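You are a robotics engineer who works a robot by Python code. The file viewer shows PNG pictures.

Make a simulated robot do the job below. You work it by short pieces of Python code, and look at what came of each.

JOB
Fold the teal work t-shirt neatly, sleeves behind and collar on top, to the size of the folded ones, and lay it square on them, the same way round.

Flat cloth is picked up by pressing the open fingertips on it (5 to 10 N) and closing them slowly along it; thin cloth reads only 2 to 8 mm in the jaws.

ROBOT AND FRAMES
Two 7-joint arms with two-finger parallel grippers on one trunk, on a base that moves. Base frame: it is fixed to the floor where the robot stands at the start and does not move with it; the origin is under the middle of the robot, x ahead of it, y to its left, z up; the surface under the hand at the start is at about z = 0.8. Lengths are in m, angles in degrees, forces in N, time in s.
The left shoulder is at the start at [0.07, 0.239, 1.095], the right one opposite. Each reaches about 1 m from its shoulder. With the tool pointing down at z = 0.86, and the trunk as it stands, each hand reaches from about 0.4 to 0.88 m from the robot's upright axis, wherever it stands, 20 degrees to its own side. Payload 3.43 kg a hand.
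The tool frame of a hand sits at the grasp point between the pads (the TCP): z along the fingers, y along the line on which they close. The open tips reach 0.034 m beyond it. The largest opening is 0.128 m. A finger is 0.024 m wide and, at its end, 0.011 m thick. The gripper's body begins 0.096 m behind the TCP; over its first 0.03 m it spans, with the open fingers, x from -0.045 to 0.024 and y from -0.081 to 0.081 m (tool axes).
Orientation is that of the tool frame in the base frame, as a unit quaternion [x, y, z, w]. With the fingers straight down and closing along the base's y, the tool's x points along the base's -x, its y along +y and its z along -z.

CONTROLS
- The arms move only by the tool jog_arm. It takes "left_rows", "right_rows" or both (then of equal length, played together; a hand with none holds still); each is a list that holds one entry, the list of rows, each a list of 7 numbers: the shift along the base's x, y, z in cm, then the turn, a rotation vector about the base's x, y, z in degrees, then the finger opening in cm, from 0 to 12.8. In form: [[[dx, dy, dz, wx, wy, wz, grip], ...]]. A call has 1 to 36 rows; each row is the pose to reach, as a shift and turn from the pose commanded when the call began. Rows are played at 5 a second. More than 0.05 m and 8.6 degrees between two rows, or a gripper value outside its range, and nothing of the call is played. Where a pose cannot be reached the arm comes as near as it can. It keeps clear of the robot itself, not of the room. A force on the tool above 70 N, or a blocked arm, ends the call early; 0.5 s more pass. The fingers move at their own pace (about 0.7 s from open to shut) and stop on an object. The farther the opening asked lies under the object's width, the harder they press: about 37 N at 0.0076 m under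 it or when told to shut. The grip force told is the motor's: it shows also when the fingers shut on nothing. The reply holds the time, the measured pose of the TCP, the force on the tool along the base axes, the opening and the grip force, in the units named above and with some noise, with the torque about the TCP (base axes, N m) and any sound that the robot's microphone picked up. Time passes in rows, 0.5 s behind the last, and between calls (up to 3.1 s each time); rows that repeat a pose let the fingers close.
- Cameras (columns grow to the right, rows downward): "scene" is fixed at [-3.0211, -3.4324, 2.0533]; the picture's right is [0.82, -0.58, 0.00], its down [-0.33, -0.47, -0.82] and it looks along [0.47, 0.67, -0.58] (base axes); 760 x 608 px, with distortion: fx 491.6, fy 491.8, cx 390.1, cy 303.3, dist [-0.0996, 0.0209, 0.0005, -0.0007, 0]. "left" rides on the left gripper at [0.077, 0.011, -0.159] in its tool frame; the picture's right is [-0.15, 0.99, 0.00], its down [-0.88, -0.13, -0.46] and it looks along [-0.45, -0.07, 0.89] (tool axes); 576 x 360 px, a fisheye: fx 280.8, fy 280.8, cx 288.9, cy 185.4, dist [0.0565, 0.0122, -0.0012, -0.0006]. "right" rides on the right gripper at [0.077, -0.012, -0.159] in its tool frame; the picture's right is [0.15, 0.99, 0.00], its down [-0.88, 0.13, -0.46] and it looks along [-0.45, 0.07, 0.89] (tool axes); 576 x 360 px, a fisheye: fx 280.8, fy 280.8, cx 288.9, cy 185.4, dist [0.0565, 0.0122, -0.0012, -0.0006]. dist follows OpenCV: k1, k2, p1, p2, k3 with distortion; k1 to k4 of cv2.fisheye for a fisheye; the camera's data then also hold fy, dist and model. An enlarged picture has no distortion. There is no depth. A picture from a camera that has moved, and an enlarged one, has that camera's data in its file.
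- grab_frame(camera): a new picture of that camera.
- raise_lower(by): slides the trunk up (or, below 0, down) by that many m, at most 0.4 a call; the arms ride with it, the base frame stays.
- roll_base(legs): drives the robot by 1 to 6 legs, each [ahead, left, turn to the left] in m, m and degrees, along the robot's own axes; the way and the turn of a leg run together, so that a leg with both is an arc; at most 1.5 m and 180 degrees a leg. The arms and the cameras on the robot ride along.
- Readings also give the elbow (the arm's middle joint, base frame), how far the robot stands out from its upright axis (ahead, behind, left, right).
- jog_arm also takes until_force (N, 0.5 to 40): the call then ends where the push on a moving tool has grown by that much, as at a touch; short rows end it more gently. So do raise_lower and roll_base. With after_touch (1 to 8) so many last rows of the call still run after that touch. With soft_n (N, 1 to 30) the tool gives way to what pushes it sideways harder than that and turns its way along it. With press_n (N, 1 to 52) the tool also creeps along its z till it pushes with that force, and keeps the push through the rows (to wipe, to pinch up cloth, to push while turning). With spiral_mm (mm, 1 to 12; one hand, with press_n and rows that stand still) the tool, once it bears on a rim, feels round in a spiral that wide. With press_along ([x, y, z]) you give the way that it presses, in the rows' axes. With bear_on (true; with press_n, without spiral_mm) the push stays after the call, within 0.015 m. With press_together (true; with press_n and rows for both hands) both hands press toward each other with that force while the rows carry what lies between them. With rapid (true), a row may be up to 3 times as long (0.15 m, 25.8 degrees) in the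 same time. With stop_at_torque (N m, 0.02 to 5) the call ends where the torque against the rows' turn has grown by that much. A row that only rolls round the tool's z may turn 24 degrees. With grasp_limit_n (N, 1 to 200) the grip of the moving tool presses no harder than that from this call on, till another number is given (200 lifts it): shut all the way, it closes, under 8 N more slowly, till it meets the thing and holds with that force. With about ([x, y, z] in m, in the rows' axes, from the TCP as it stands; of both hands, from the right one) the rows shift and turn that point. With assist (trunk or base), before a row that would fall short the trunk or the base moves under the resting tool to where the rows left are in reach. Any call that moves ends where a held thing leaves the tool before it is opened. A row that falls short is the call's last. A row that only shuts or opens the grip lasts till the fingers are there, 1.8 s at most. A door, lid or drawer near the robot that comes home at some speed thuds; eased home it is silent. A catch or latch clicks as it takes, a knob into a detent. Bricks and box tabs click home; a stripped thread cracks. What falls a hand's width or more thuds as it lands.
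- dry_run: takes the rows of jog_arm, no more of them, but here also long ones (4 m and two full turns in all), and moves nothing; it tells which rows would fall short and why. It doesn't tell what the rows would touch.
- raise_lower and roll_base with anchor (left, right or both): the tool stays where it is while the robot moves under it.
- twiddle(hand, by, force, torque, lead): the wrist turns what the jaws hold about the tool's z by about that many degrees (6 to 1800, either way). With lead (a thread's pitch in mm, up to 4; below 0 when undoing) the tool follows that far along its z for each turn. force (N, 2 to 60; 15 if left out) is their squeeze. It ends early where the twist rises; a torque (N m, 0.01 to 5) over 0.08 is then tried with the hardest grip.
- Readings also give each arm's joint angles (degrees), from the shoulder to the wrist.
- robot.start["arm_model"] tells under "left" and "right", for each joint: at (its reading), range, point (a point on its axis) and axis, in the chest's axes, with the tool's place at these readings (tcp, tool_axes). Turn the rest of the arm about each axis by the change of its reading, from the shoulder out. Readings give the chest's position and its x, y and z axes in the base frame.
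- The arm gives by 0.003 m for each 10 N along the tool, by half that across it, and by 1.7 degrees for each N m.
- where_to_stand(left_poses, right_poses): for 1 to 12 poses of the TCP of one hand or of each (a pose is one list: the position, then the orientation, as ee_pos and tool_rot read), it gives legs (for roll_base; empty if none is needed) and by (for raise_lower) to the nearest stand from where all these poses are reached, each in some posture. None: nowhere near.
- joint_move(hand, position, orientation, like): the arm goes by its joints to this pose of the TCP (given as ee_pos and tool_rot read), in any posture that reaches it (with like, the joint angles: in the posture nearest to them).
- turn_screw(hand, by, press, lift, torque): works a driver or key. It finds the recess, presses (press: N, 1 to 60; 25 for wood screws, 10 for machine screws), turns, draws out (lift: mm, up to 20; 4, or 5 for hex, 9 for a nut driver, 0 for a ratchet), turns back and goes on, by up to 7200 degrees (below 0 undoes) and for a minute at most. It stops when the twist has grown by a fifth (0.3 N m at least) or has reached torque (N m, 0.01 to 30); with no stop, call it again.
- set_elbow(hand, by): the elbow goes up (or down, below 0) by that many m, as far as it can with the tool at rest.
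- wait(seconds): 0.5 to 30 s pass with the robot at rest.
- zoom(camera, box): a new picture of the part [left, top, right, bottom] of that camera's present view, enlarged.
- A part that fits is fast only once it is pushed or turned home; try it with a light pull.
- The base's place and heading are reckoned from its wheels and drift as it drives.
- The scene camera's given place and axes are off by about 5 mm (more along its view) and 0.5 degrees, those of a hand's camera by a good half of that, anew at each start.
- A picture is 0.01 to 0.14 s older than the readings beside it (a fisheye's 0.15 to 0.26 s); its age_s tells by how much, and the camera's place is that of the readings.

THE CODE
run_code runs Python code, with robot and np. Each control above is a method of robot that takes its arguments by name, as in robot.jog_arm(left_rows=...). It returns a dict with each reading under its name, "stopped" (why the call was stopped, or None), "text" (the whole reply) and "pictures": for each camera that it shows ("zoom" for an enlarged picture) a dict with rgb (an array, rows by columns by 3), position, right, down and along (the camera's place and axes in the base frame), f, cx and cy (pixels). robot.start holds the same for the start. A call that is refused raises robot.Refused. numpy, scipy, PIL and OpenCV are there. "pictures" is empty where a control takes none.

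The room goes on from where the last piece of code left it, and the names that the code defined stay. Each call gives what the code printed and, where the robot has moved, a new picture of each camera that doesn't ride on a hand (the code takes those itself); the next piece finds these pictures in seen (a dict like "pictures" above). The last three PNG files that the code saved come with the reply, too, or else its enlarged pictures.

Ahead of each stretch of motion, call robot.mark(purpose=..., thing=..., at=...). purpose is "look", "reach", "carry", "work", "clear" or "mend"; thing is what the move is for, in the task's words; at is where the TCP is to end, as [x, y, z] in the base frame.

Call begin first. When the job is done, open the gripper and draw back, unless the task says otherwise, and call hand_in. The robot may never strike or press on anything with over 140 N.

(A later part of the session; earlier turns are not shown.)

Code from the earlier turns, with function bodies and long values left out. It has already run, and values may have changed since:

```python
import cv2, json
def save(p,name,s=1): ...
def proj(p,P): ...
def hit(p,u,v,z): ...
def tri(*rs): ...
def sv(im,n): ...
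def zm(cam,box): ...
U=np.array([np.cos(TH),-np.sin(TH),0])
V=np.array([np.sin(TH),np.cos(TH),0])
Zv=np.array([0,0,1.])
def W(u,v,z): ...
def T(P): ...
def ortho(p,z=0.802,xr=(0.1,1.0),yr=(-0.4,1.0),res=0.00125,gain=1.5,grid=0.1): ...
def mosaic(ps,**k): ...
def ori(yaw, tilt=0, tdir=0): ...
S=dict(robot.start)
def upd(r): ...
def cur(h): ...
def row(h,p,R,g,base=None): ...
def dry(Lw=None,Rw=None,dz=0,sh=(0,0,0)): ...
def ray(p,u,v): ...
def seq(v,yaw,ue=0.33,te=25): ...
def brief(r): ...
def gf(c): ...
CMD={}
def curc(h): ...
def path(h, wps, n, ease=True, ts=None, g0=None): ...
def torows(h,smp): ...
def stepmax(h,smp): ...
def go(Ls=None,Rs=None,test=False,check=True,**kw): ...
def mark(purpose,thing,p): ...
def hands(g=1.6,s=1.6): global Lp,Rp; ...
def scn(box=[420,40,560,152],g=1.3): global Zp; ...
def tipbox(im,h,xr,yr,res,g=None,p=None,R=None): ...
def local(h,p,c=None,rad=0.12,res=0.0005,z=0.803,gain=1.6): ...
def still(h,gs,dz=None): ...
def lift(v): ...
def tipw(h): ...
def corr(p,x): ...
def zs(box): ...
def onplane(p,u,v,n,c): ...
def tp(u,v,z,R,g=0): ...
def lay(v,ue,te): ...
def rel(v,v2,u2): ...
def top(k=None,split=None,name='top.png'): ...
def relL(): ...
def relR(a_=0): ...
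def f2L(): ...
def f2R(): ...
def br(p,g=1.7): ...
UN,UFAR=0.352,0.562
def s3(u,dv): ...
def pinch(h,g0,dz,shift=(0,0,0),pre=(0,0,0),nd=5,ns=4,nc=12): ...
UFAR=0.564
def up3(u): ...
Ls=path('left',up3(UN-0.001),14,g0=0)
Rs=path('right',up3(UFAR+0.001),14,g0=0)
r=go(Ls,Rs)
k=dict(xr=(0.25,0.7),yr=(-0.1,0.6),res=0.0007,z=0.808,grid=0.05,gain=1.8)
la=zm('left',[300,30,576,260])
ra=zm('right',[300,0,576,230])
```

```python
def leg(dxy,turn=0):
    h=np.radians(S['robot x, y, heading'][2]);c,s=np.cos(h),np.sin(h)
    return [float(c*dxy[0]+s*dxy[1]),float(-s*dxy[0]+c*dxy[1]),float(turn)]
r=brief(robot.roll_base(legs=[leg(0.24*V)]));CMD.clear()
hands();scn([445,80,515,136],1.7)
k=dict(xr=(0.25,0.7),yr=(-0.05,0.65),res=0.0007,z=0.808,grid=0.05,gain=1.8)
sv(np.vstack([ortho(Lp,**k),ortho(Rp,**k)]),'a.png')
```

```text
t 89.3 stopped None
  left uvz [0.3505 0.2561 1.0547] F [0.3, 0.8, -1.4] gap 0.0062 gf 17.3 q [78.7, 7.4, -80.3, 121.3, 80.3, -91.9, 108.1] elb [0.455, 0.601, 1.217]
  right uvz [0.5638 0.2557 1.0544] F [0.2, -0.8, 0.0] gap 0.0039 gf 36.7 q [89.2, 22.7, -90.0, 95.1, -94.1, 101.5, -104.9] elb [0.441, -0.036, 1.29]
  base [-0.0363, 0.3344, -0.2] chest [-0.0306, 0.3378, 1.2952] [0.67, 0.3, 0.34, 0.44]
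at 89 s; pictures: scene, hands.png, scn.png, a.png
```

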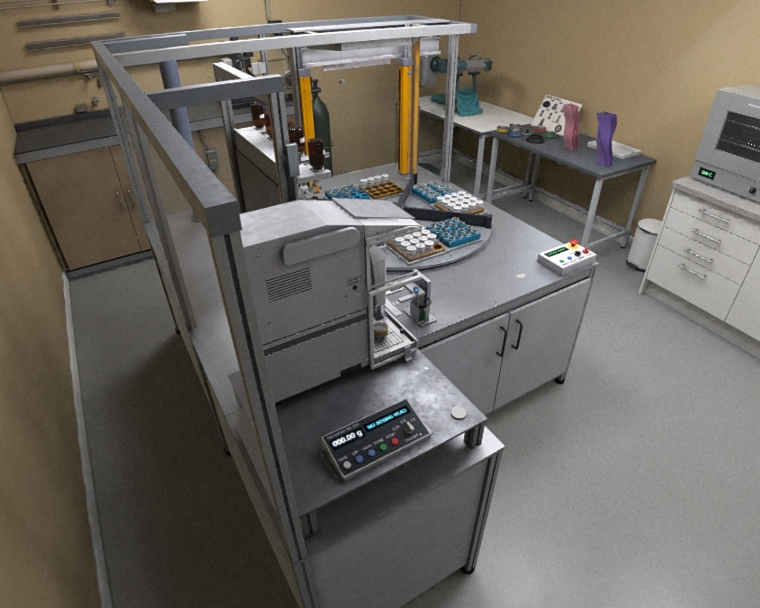

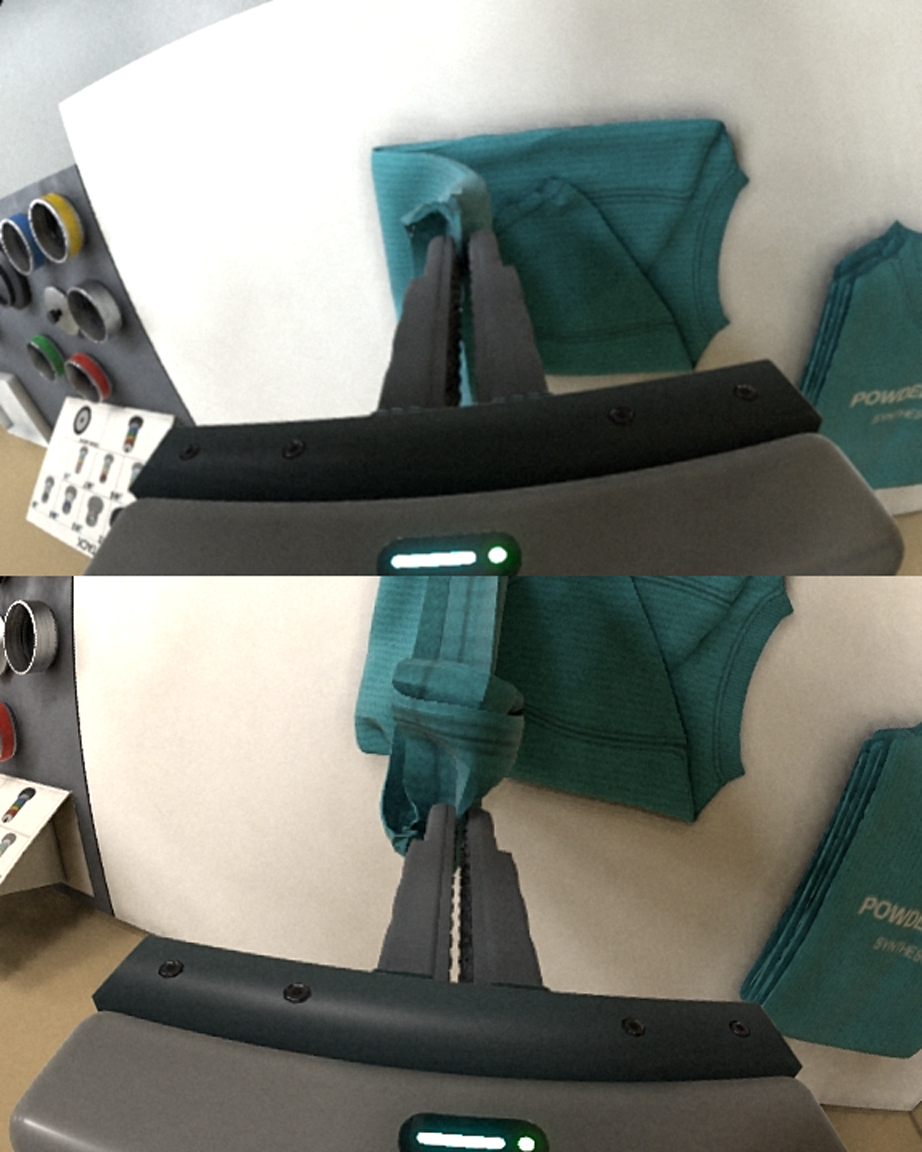

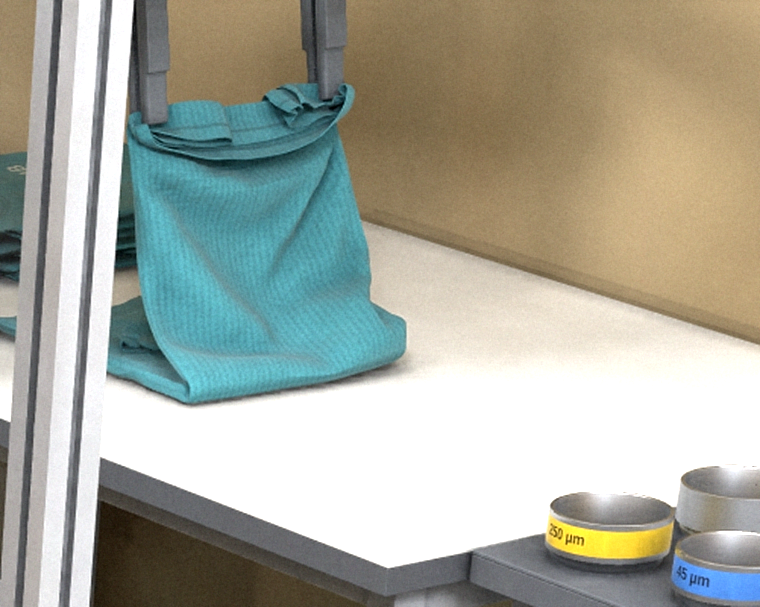

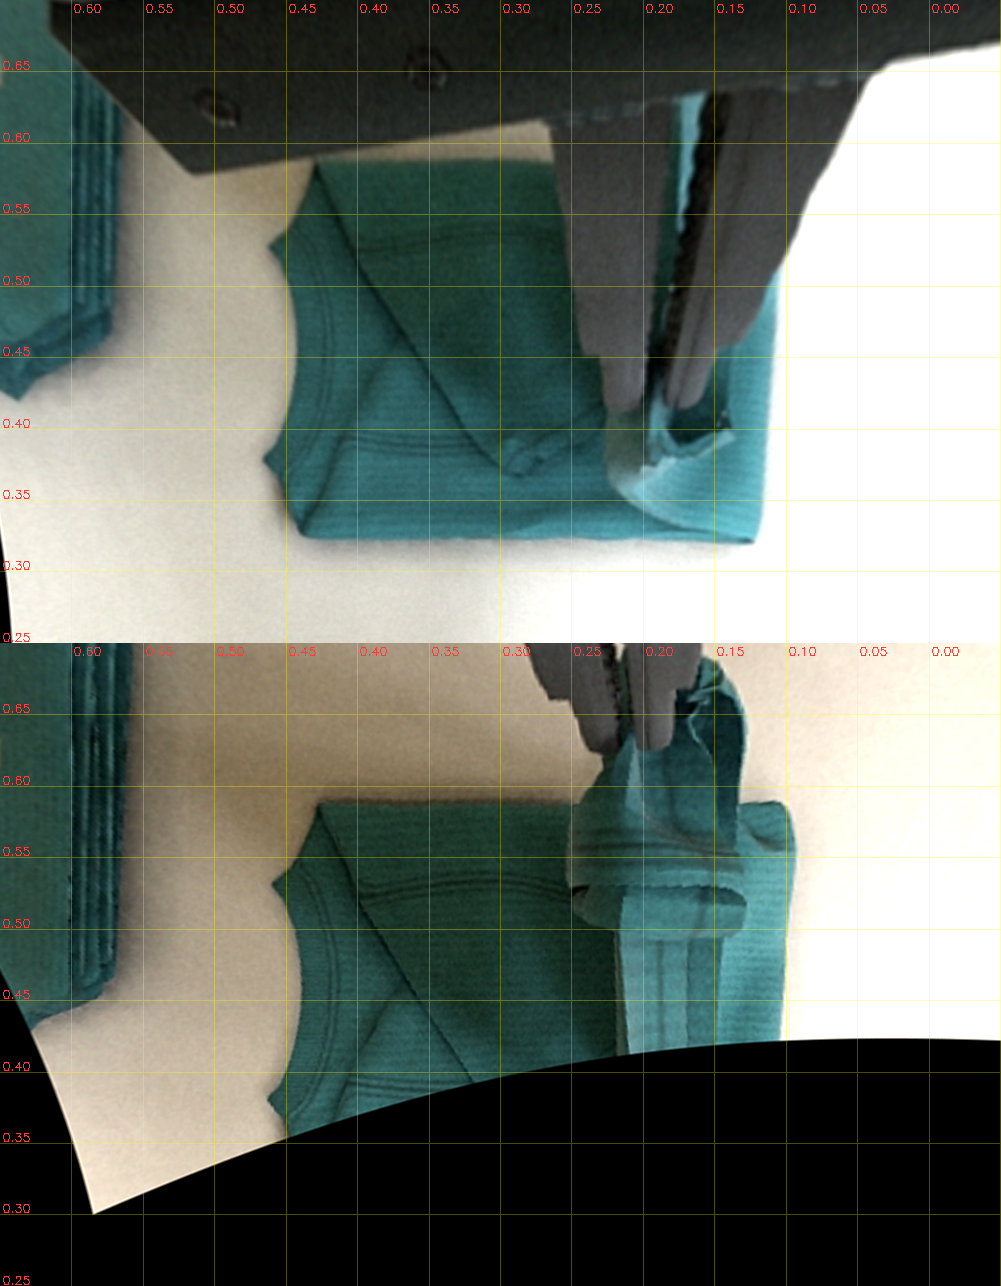

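```python
Ls=path('left',[tp(0.351,0.305,0.962,ori(0,17,-90)),tp(0.352,0.36,0.882,ori(0,24,-90)),tp(0.353,0.391,0.826,ori(0,28,-90))],13,g0=0)
Rs=path('right',[tp(0.564,0.30,0.962,ori(0,17,-90)),tp(0.565,0.348,0.882,ori(0,24,-90)),tp(0.565,0.375,0.826,ori(0,28,-90))],13,g0=0)
r=go(Ls,Rs)
if r:
    hands();scn([440,95,500,137],1.7)
    k=dict(xr=(0.25,0.7),yr=(-0.05,0.65),res=0.0007,z=0.815,grid=0.05,gain=1.8)
    sv(np.vstack([ortho(Lp,**k),ortho(Rp,**k)]),'a.png')
```

```text
t 93.0 stopped None
  left uvz [0.3531 0.4067 0.8561] F [0.5, 1.1, -2.1] gap 0.0059 gf 16.7 q [53.6, 39.8, -86.4, 124.7, 60.4, -62.0, 79.7] elb [0.317, 0.827, 1.089]
  right uvz [0.5646 0.3912 0.8556] F [0.3, -1.0, 1.0] gap 0.0039 gf 36.8 q [76.4, -7.8, -107.7, 57.5, -102.3, 96.0, -107.3] elb [0.439, 0.188, 1.186]
  base [-0.0364, 0.3343, -0.2] chest [-0.0311, 0.3405, 1.2947] [0.68, 0.3, 0.56, 0.3]
at 93 s; pictures: scene, hands.png, scn.png, a.png
```

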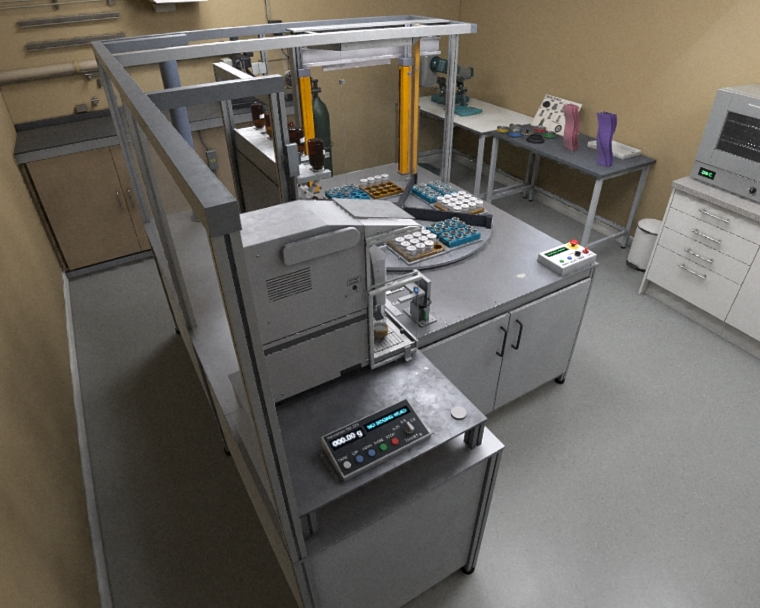

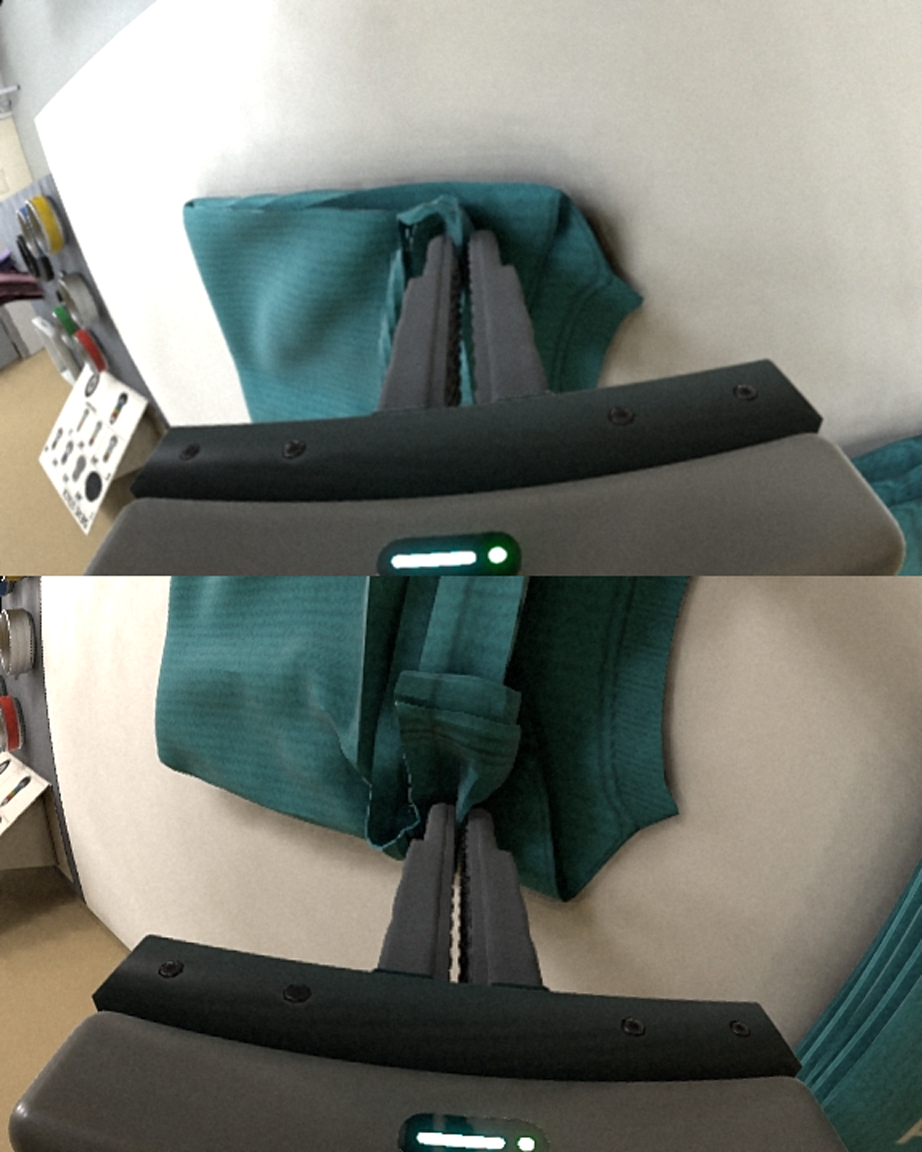

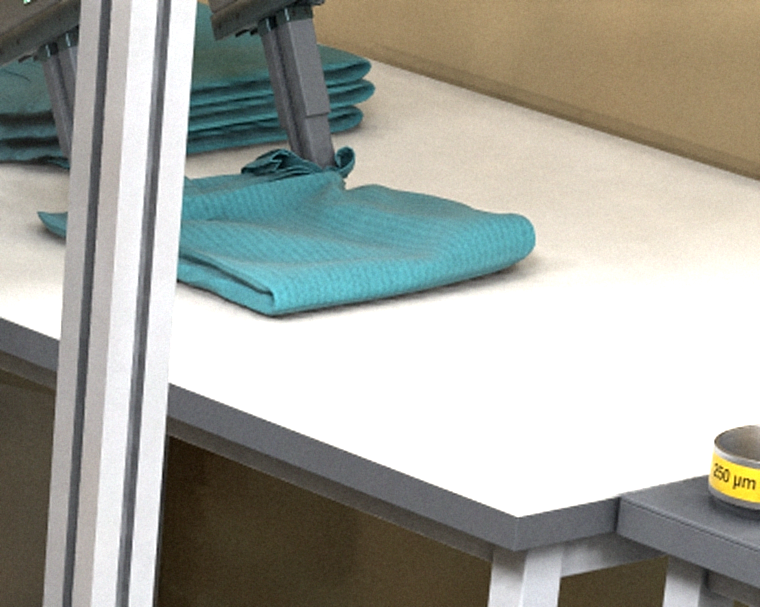

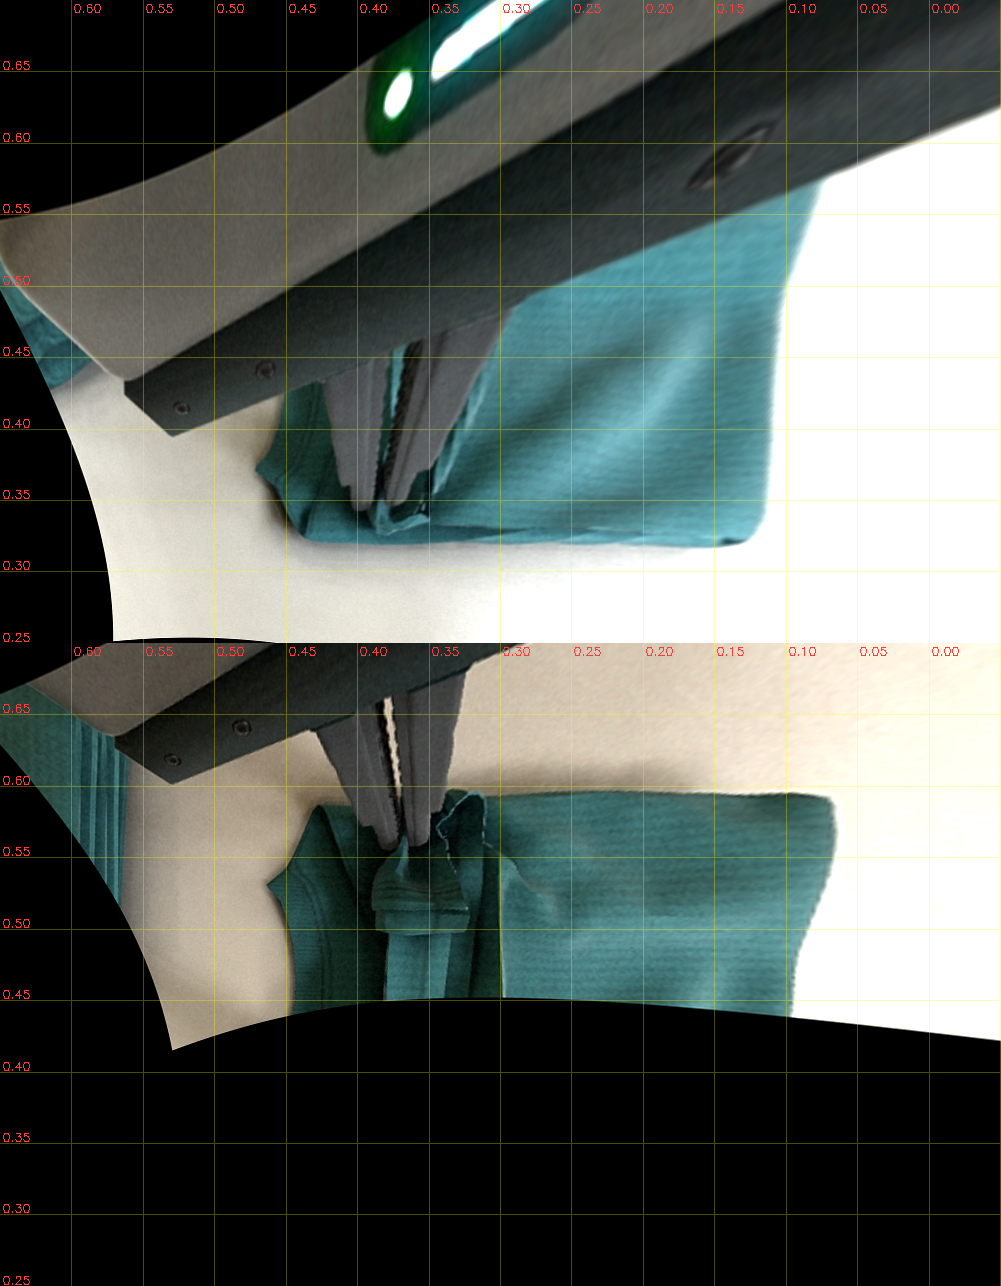

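```python
def rel3(u,v): return [tp(u,v+0.003,0.825,ori(0,18,-90),2.2),tp(u,v+0.012,0.819,ori(0,6,-90),3.0),tp(u,v+0.04,0.816,ori(0),3.0),tp(u,v+0.071,0.816,ori(0),3.0),tp(u,v+0.075,0.845,ori(0),3.2),tp(u,v+0.02,0.925,ori(0),4),tp(u,0.27,0.975,ori(0),5)]
ts=[0.11,0.22,0.36,0.52,0.62,0.8,1]
Ls=path('left',rel3(0.353,0.391),26,g0=0.8,ts=ts,ease=False);Rs=path('right',rel3(0.564,0.375),26,g0=0.6,ts=ts,ease=False)
print([round(s[2],2) for s in Ls][:8])
mark('clear','hem of the teal work t-shirt',Ls[-1][0])
r=go(Ls,Rs)
if r:
    hands();scn([440,95,500,137],1.7)
    sv(np.vstack([ortho(Lp,**k),ortho(Rp,**k)]),'a.png')
```

```text
[1.29, 1.78, 2.24, 2.52, 2.8, 3.0, 3.0, 3.0]
t 100.3 stopped None
  left uvz [0.3534 0.2699 1.009 ] F [0.0, 0.4, -0.3] gap 0.0501 gf 0.0 q [78.5, 3.9, -87.1, 116.3, 80.2, -96.8, 108.3] elb [0.455, 0.575, 1.212]
  right uvz [0.564  0.2698 1.0084] F [1.1, -0.9, 0.2] gap 0.0501 gf 0.1 q [86.3, 26.9, -92.2, 96.9, -93.8, 86.8, -106.7] elb [0.429, -0.065, 1.27]
  base [-0.0363, 0.3343, -0.2] chest [-0.0307, 0.338, 1.2959] [0.67, 0.3, 0.31, 0.47]
at 100 s; pictures: scene, hands.png, scn.png, a.png
```

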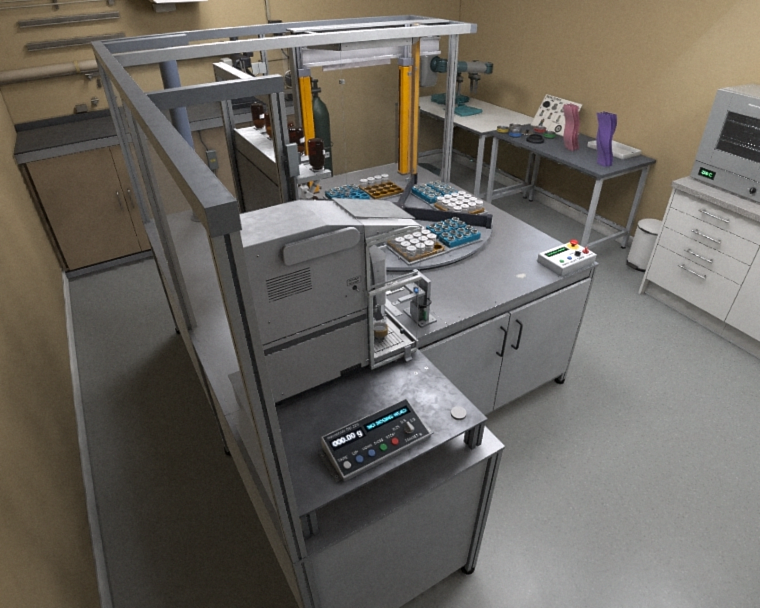

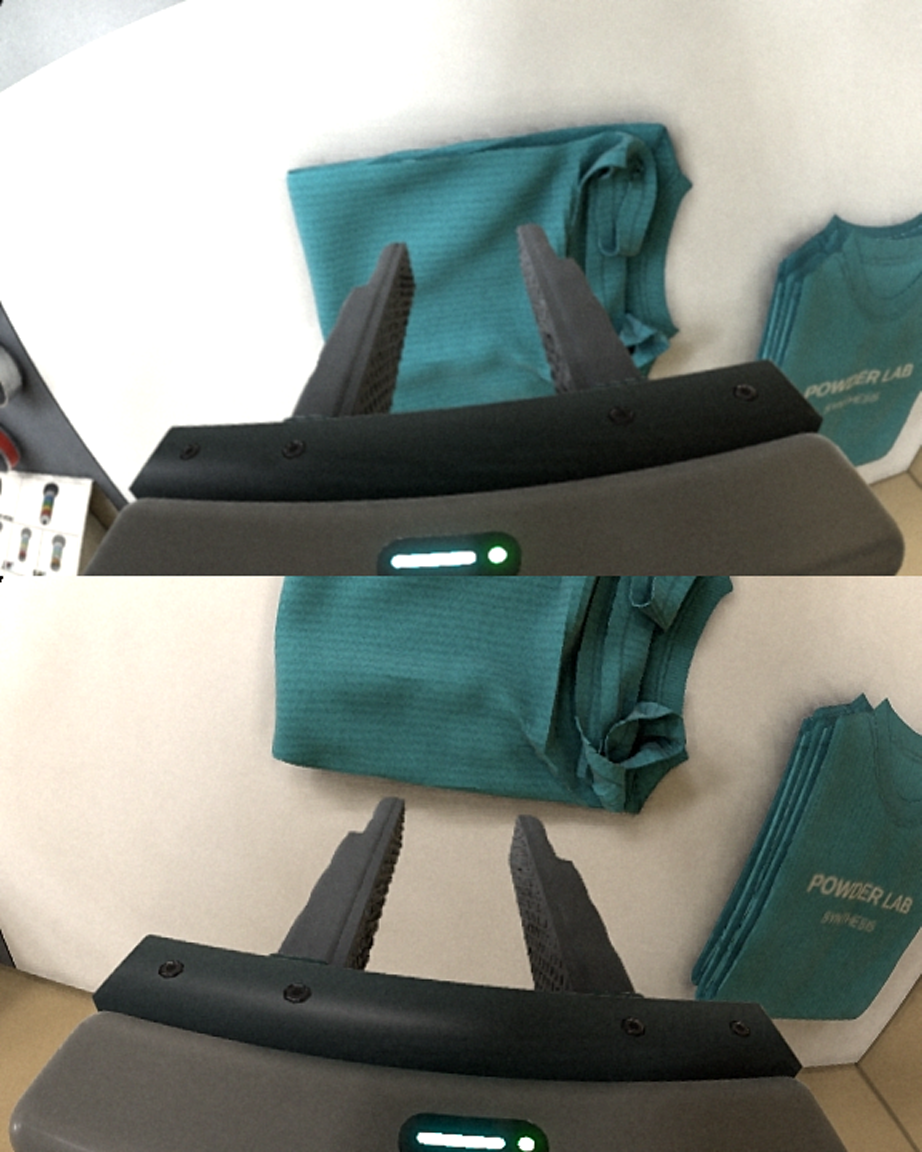

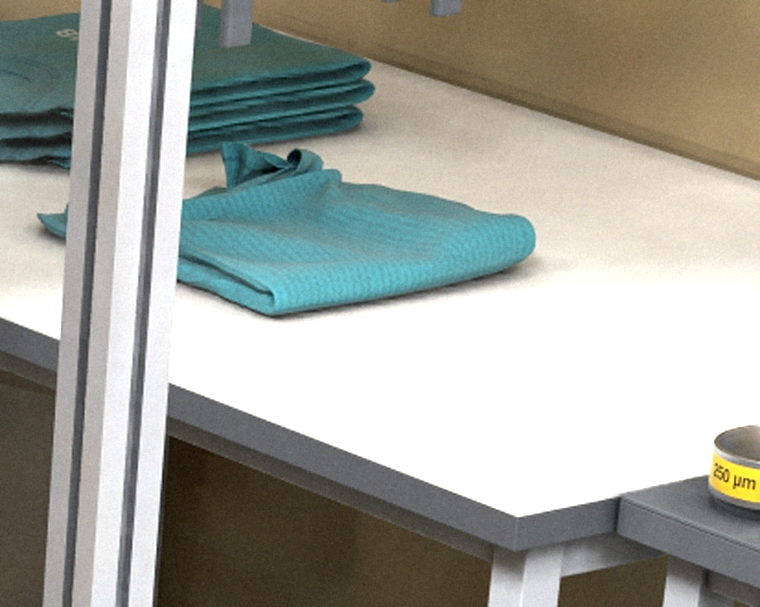

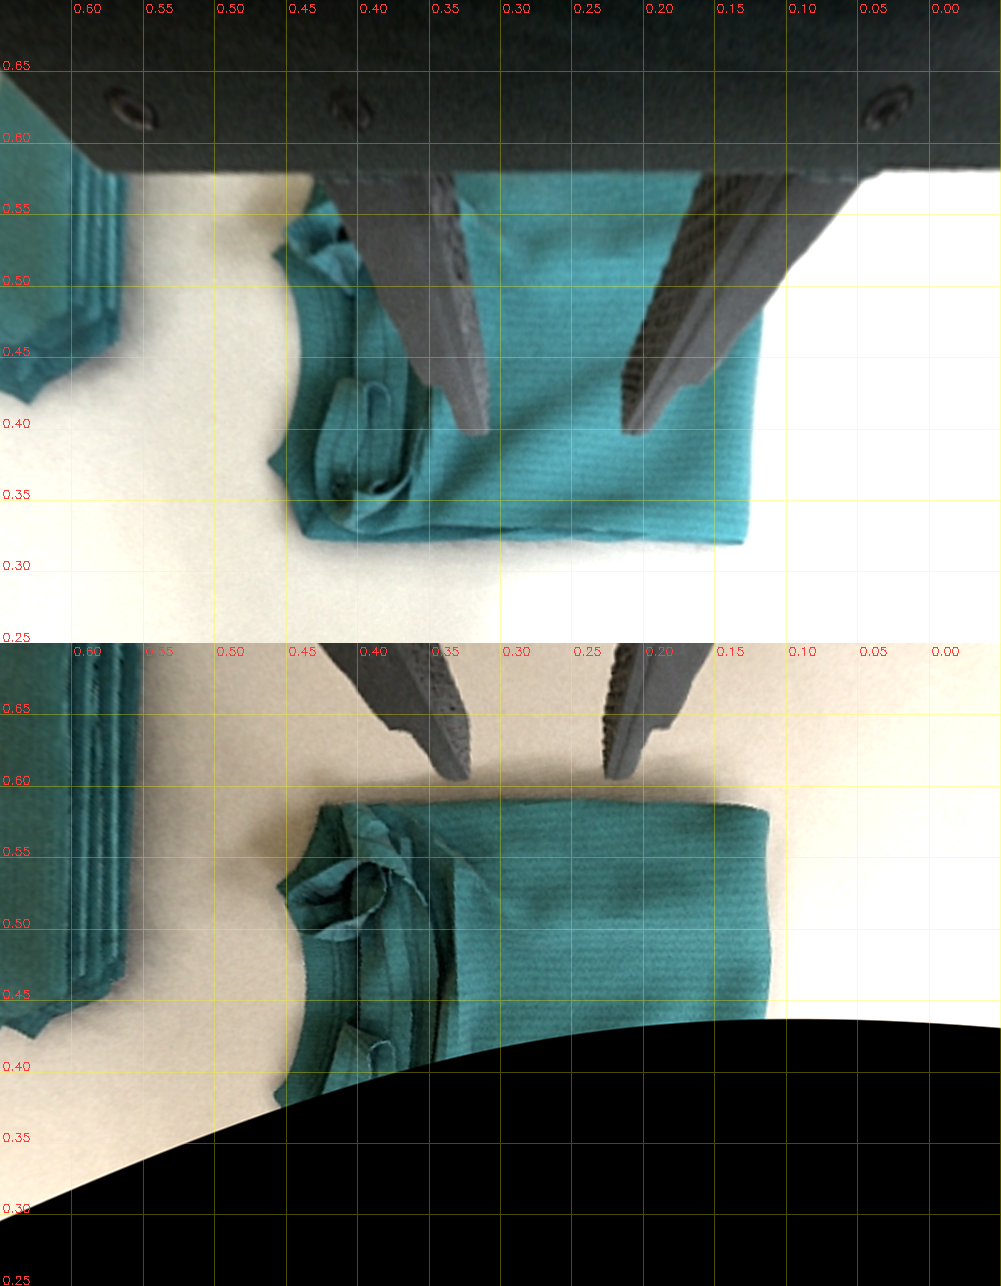

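```python
lz=zm('left',[330,60,460,250]);rz=zm('right',[320,0,470,160])
sv(np.hstack([cv2.resize(br(q,g_),None,fx=1.3,fy=1.3,interpolation=cv2.INTER_CUBIC) for q,g_ in((lz,1.9),(rz,2.2))]),'a.png')
sz=zs([450,101,472,118]);sv(br(sz,2.0),'b.png')
kk=dict(xr=(0.30,0.61),yr=(0.28,0.50),res=0.0004,z=0.828,grid=0.02)
sv(np.hstack([ortho(lz,gain=1.9,**kk),ortho(rz,gain=2.2,**kk)]),'c.png')
```

```text
at 100 s; pictures: a.png, b.png, c.png
```

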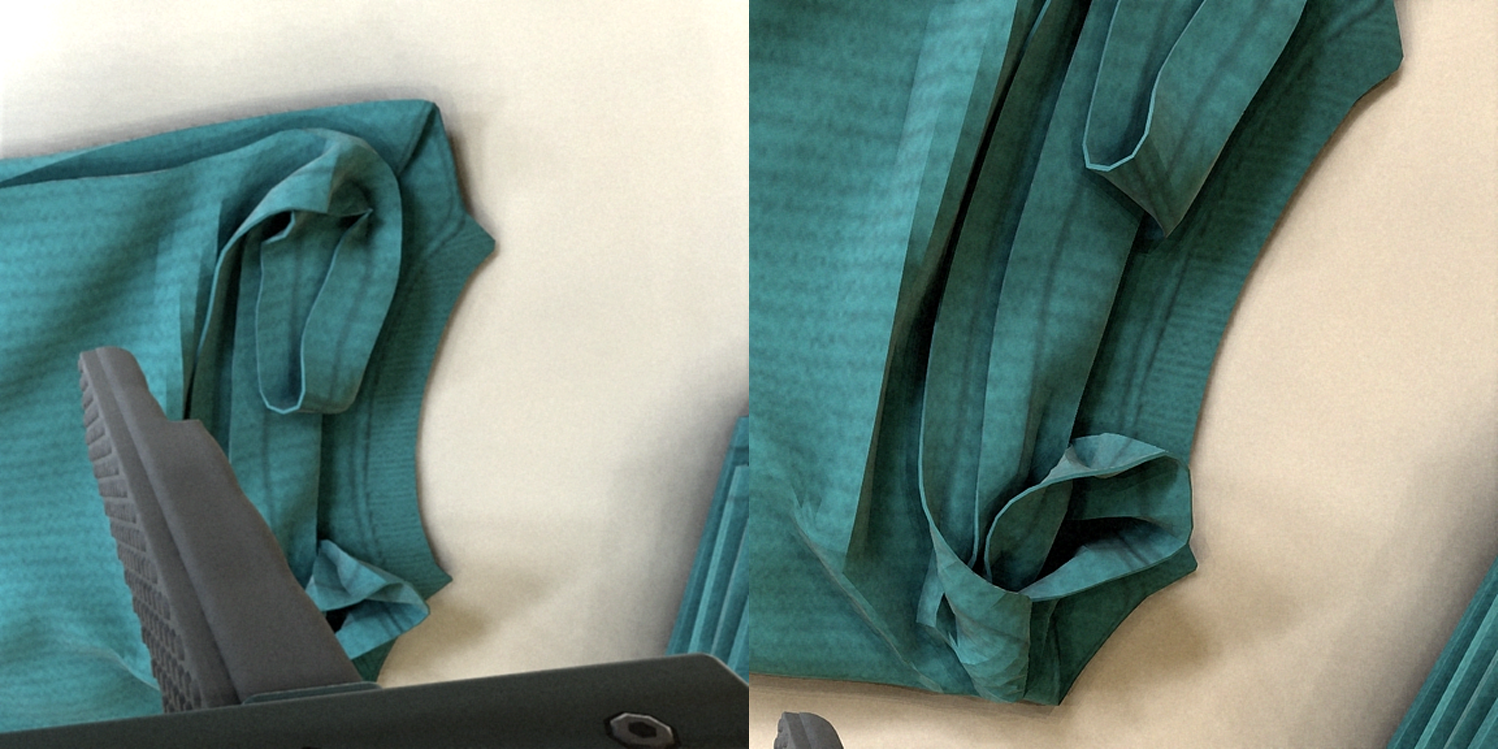

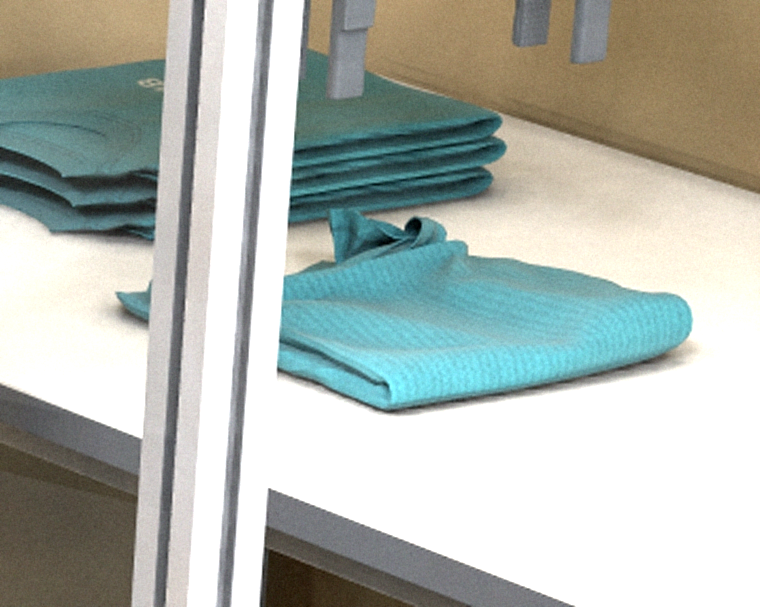

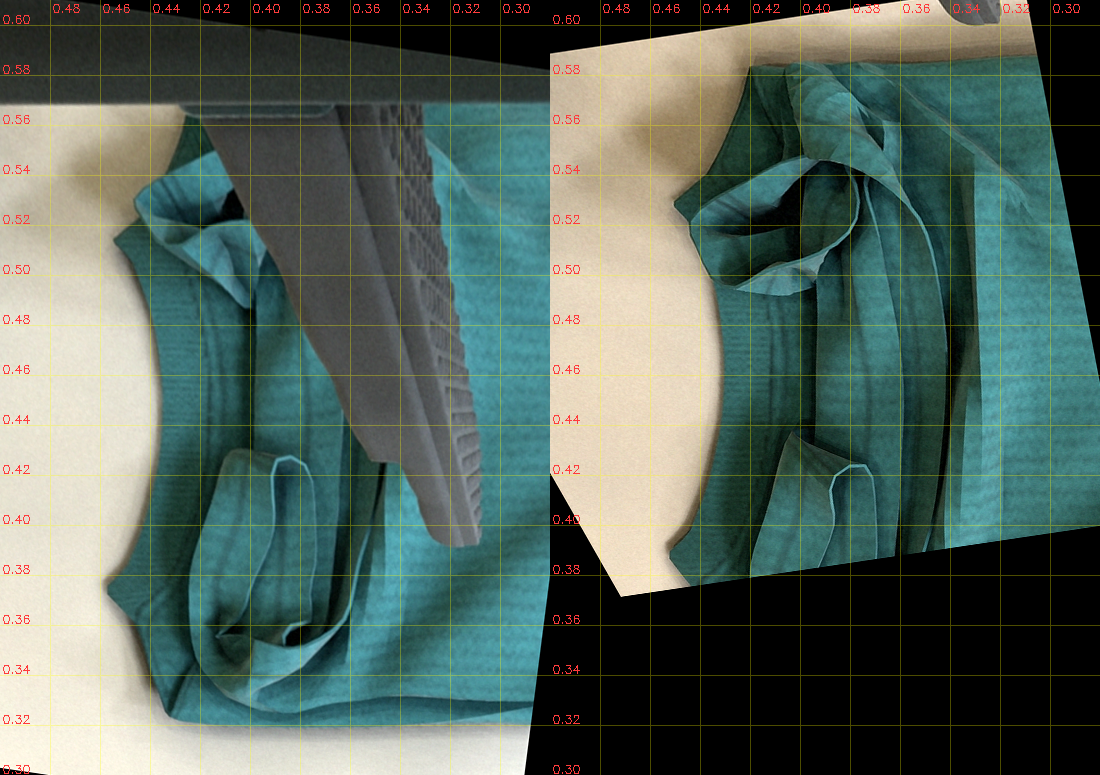

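```python
UC=0.456;G=11.4
A1=path('left',[tp(0.44,0.305,0.885,ori(-78),G),tp(UC,0.314,0.838,ori(-90),G)],14,ts=[0.82,1],ease=False)
vs=np.linspace(0.32,0.447,12); zs_=np.interp(vs,[0.32,0.335,0.385,0.42,0.447],[0.828,0.824,0.816,0.813,0.813])
A2=[tp(UC,v,z_,ori(-90),G) for v,z_ in zip(vs,zs_)]
A2+=[tp(UC,0.452,0.822,ori(-90),G),tp(UC,0.452,0.848,ori(-88),G),tp(0.45,0.44,0.885,ori(-82),10.5),tp(0.44,0.42,0.92,ori(-74),9.5),tp(0.43,0.395,0.948,ori(-66),8.5),tp(0.42,0.37,0.966,ori(-58),7.5),tp(0.41,0.35,0.975,ori(-51),6.5),tp(0.405,0.34,0.978,ori(-47),6)]
Ls=A1+A2
Rs=path('right',[tp(0.563,0.13,0.93,ori(0),5)],10); Rs=Rs+[Rs[-1]]*(len(Ls)-10)
print(len(Ls),stepmax('left',Ls))
mark('mend','hem of the teal work t-shirt',A2[11][0])
r=go(Ls,Rs)
if r:
    hands();sv(br(zs([450,101,472,118]),2.0),'b.png')
    sv(np.vstack([ortho(Lp,**k),ortho(Rp,**k)]),'a.png')
```

```text
34 (0.0415, 8.0)
t 107.6 stopped None
  left uvz [0.4051 0.3395 1.012 ] F [0.0, 2.8, -0.7] gap 0.0596 gf 0.2 q [84.6, 14.5, -91.4, 116.2, 83.8, -89.9, 51.5] elb [0.455, 0.654, 1.255]
  right uvz [0.5626 0.1297 0.9632] F [0.2, -0.7, 0.4] gap 0.0501 gf 0.1 q [82.4, 42.9, -93.4, 101.4, -97.3, 83.0, -117.8] elb [0.366, -0.169, 1.249]
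  base [-0.0364, 0.3343, -0.2] chest [-0.0309, 0.3374, 1.2952] [0.66, 0.3, 0.38, 0.58]
at 108 s; pictures: scene, hands.png, b.png, a.png
```

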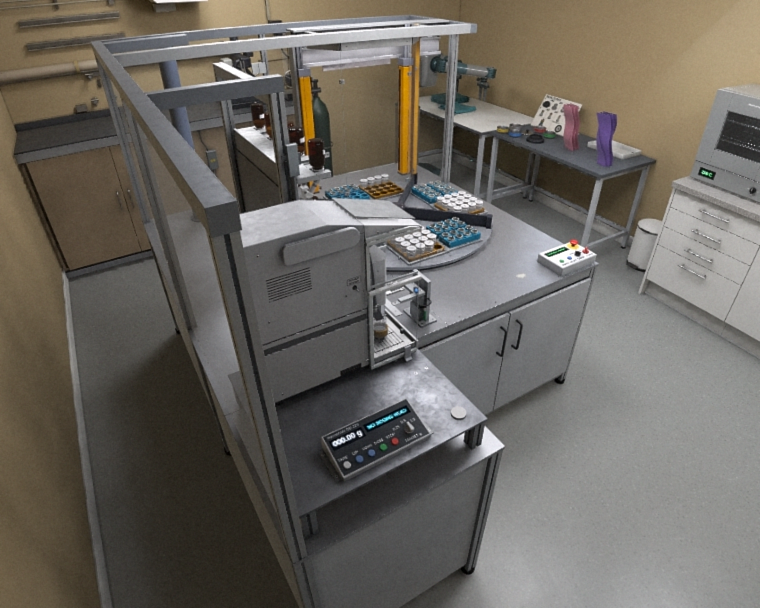

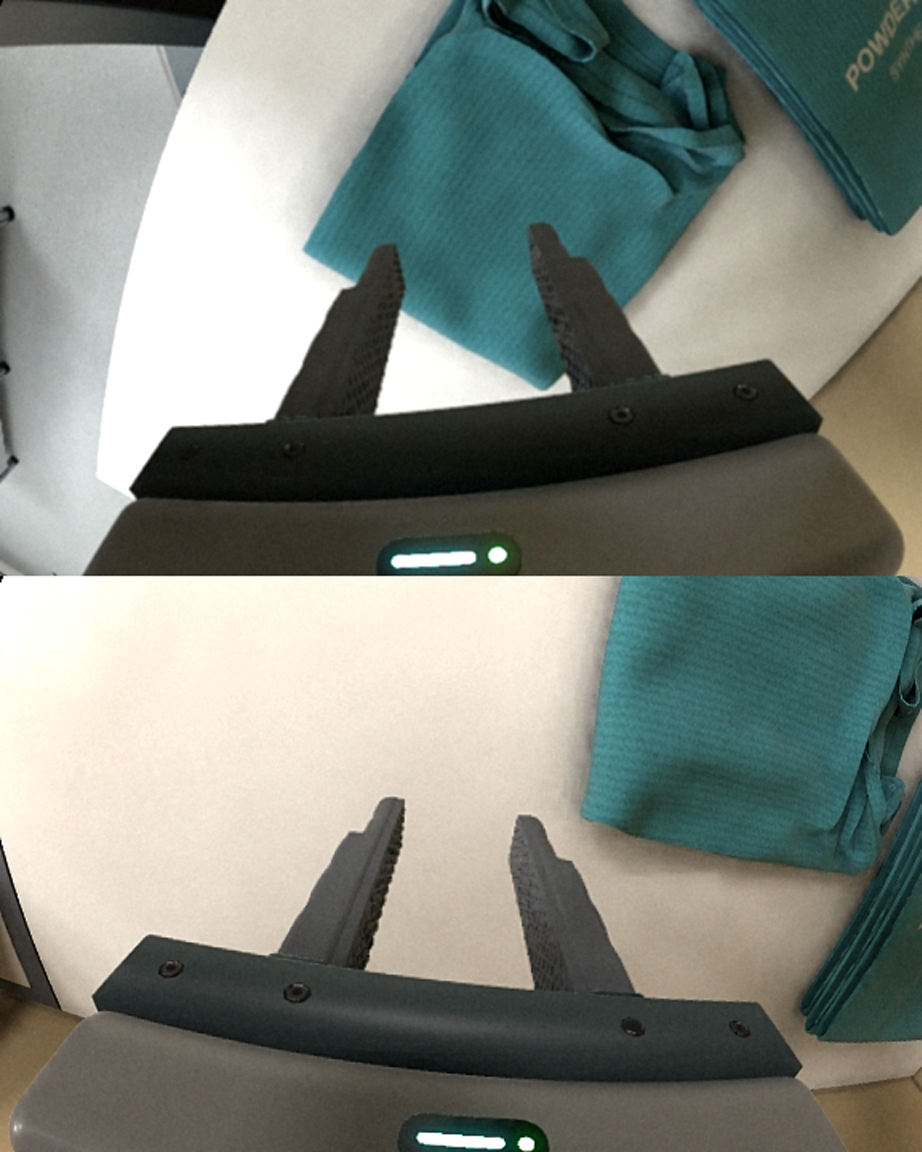

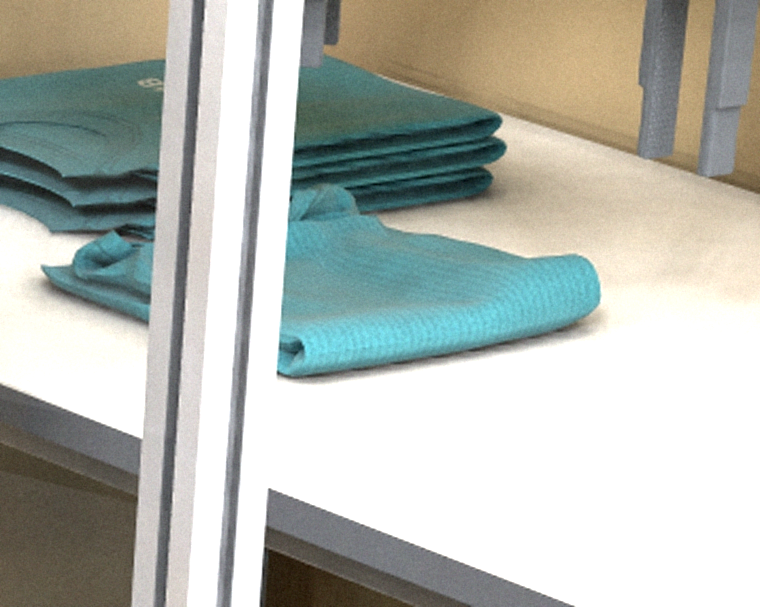

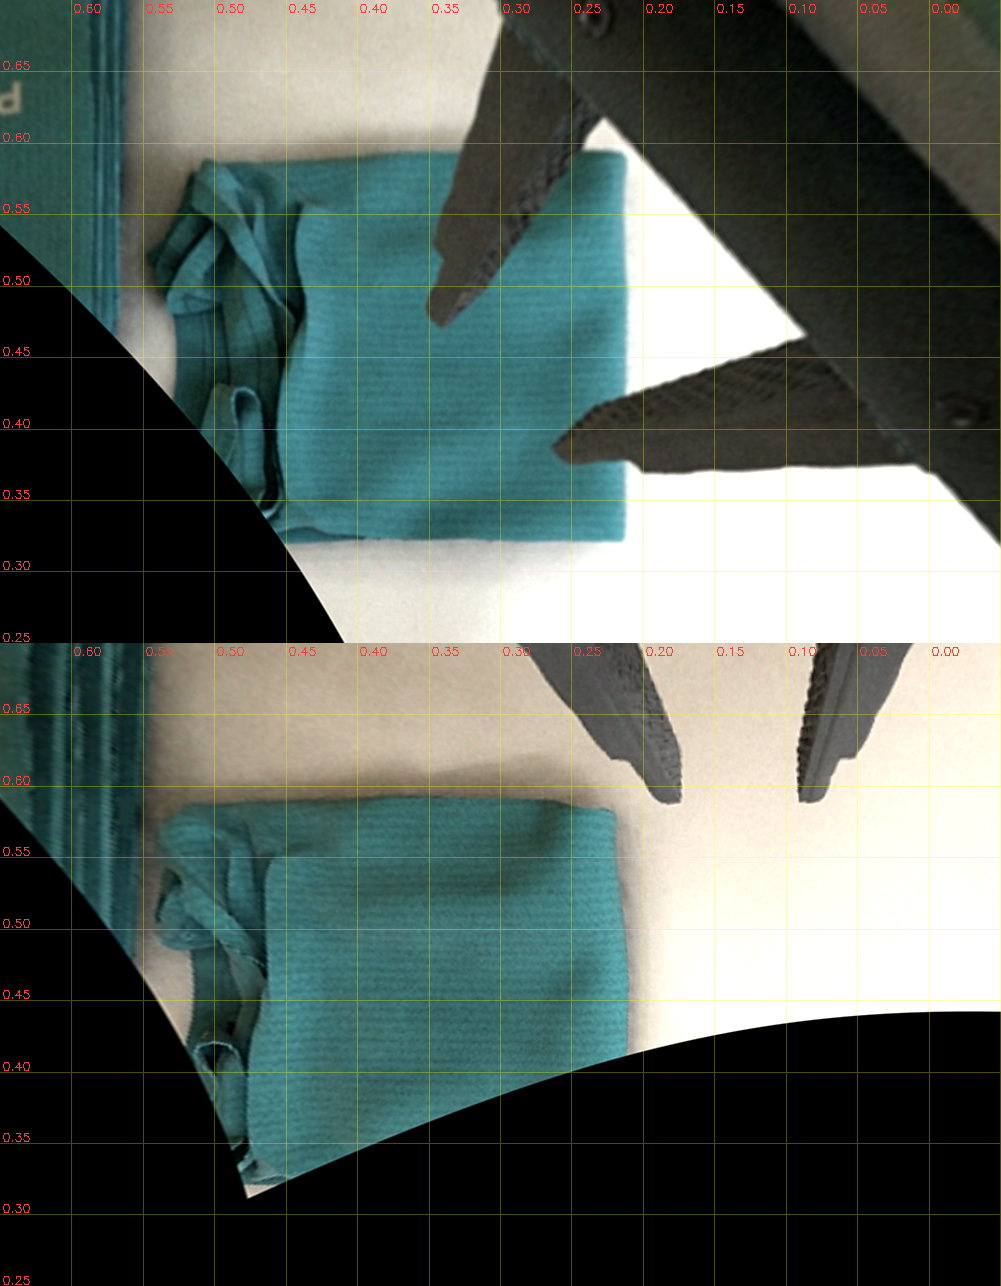

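```python
lz=zm('left',[270,0,490,150]);rz=zm('right',[480,0,576,220])
sv(cv2.resize(br(lz,1.9),None,fx=1.7,fy=1.7,interpolation=cv2.INTER_CUBIC),'a.png')
kk=dict(xr=(0.30,0.62),yr=(0.38,0.62),res=0.0004,z=0.825,grid=0.02)
sv(np.hstack([ortho(lz,gain=1.9,**kk),ortho(rz,gain=2.2,**kk)]),'c.png')
rz2=zm('right',[340,0,576,300]);sv(cv2.resize(br(rz2,2.0),None,fx=1.7,fy=1.7,interpolation=cv2.INTER_CUBIC),'b.png')
```

```text
at 108 s; pictures: a.png, c.png, b.png
```

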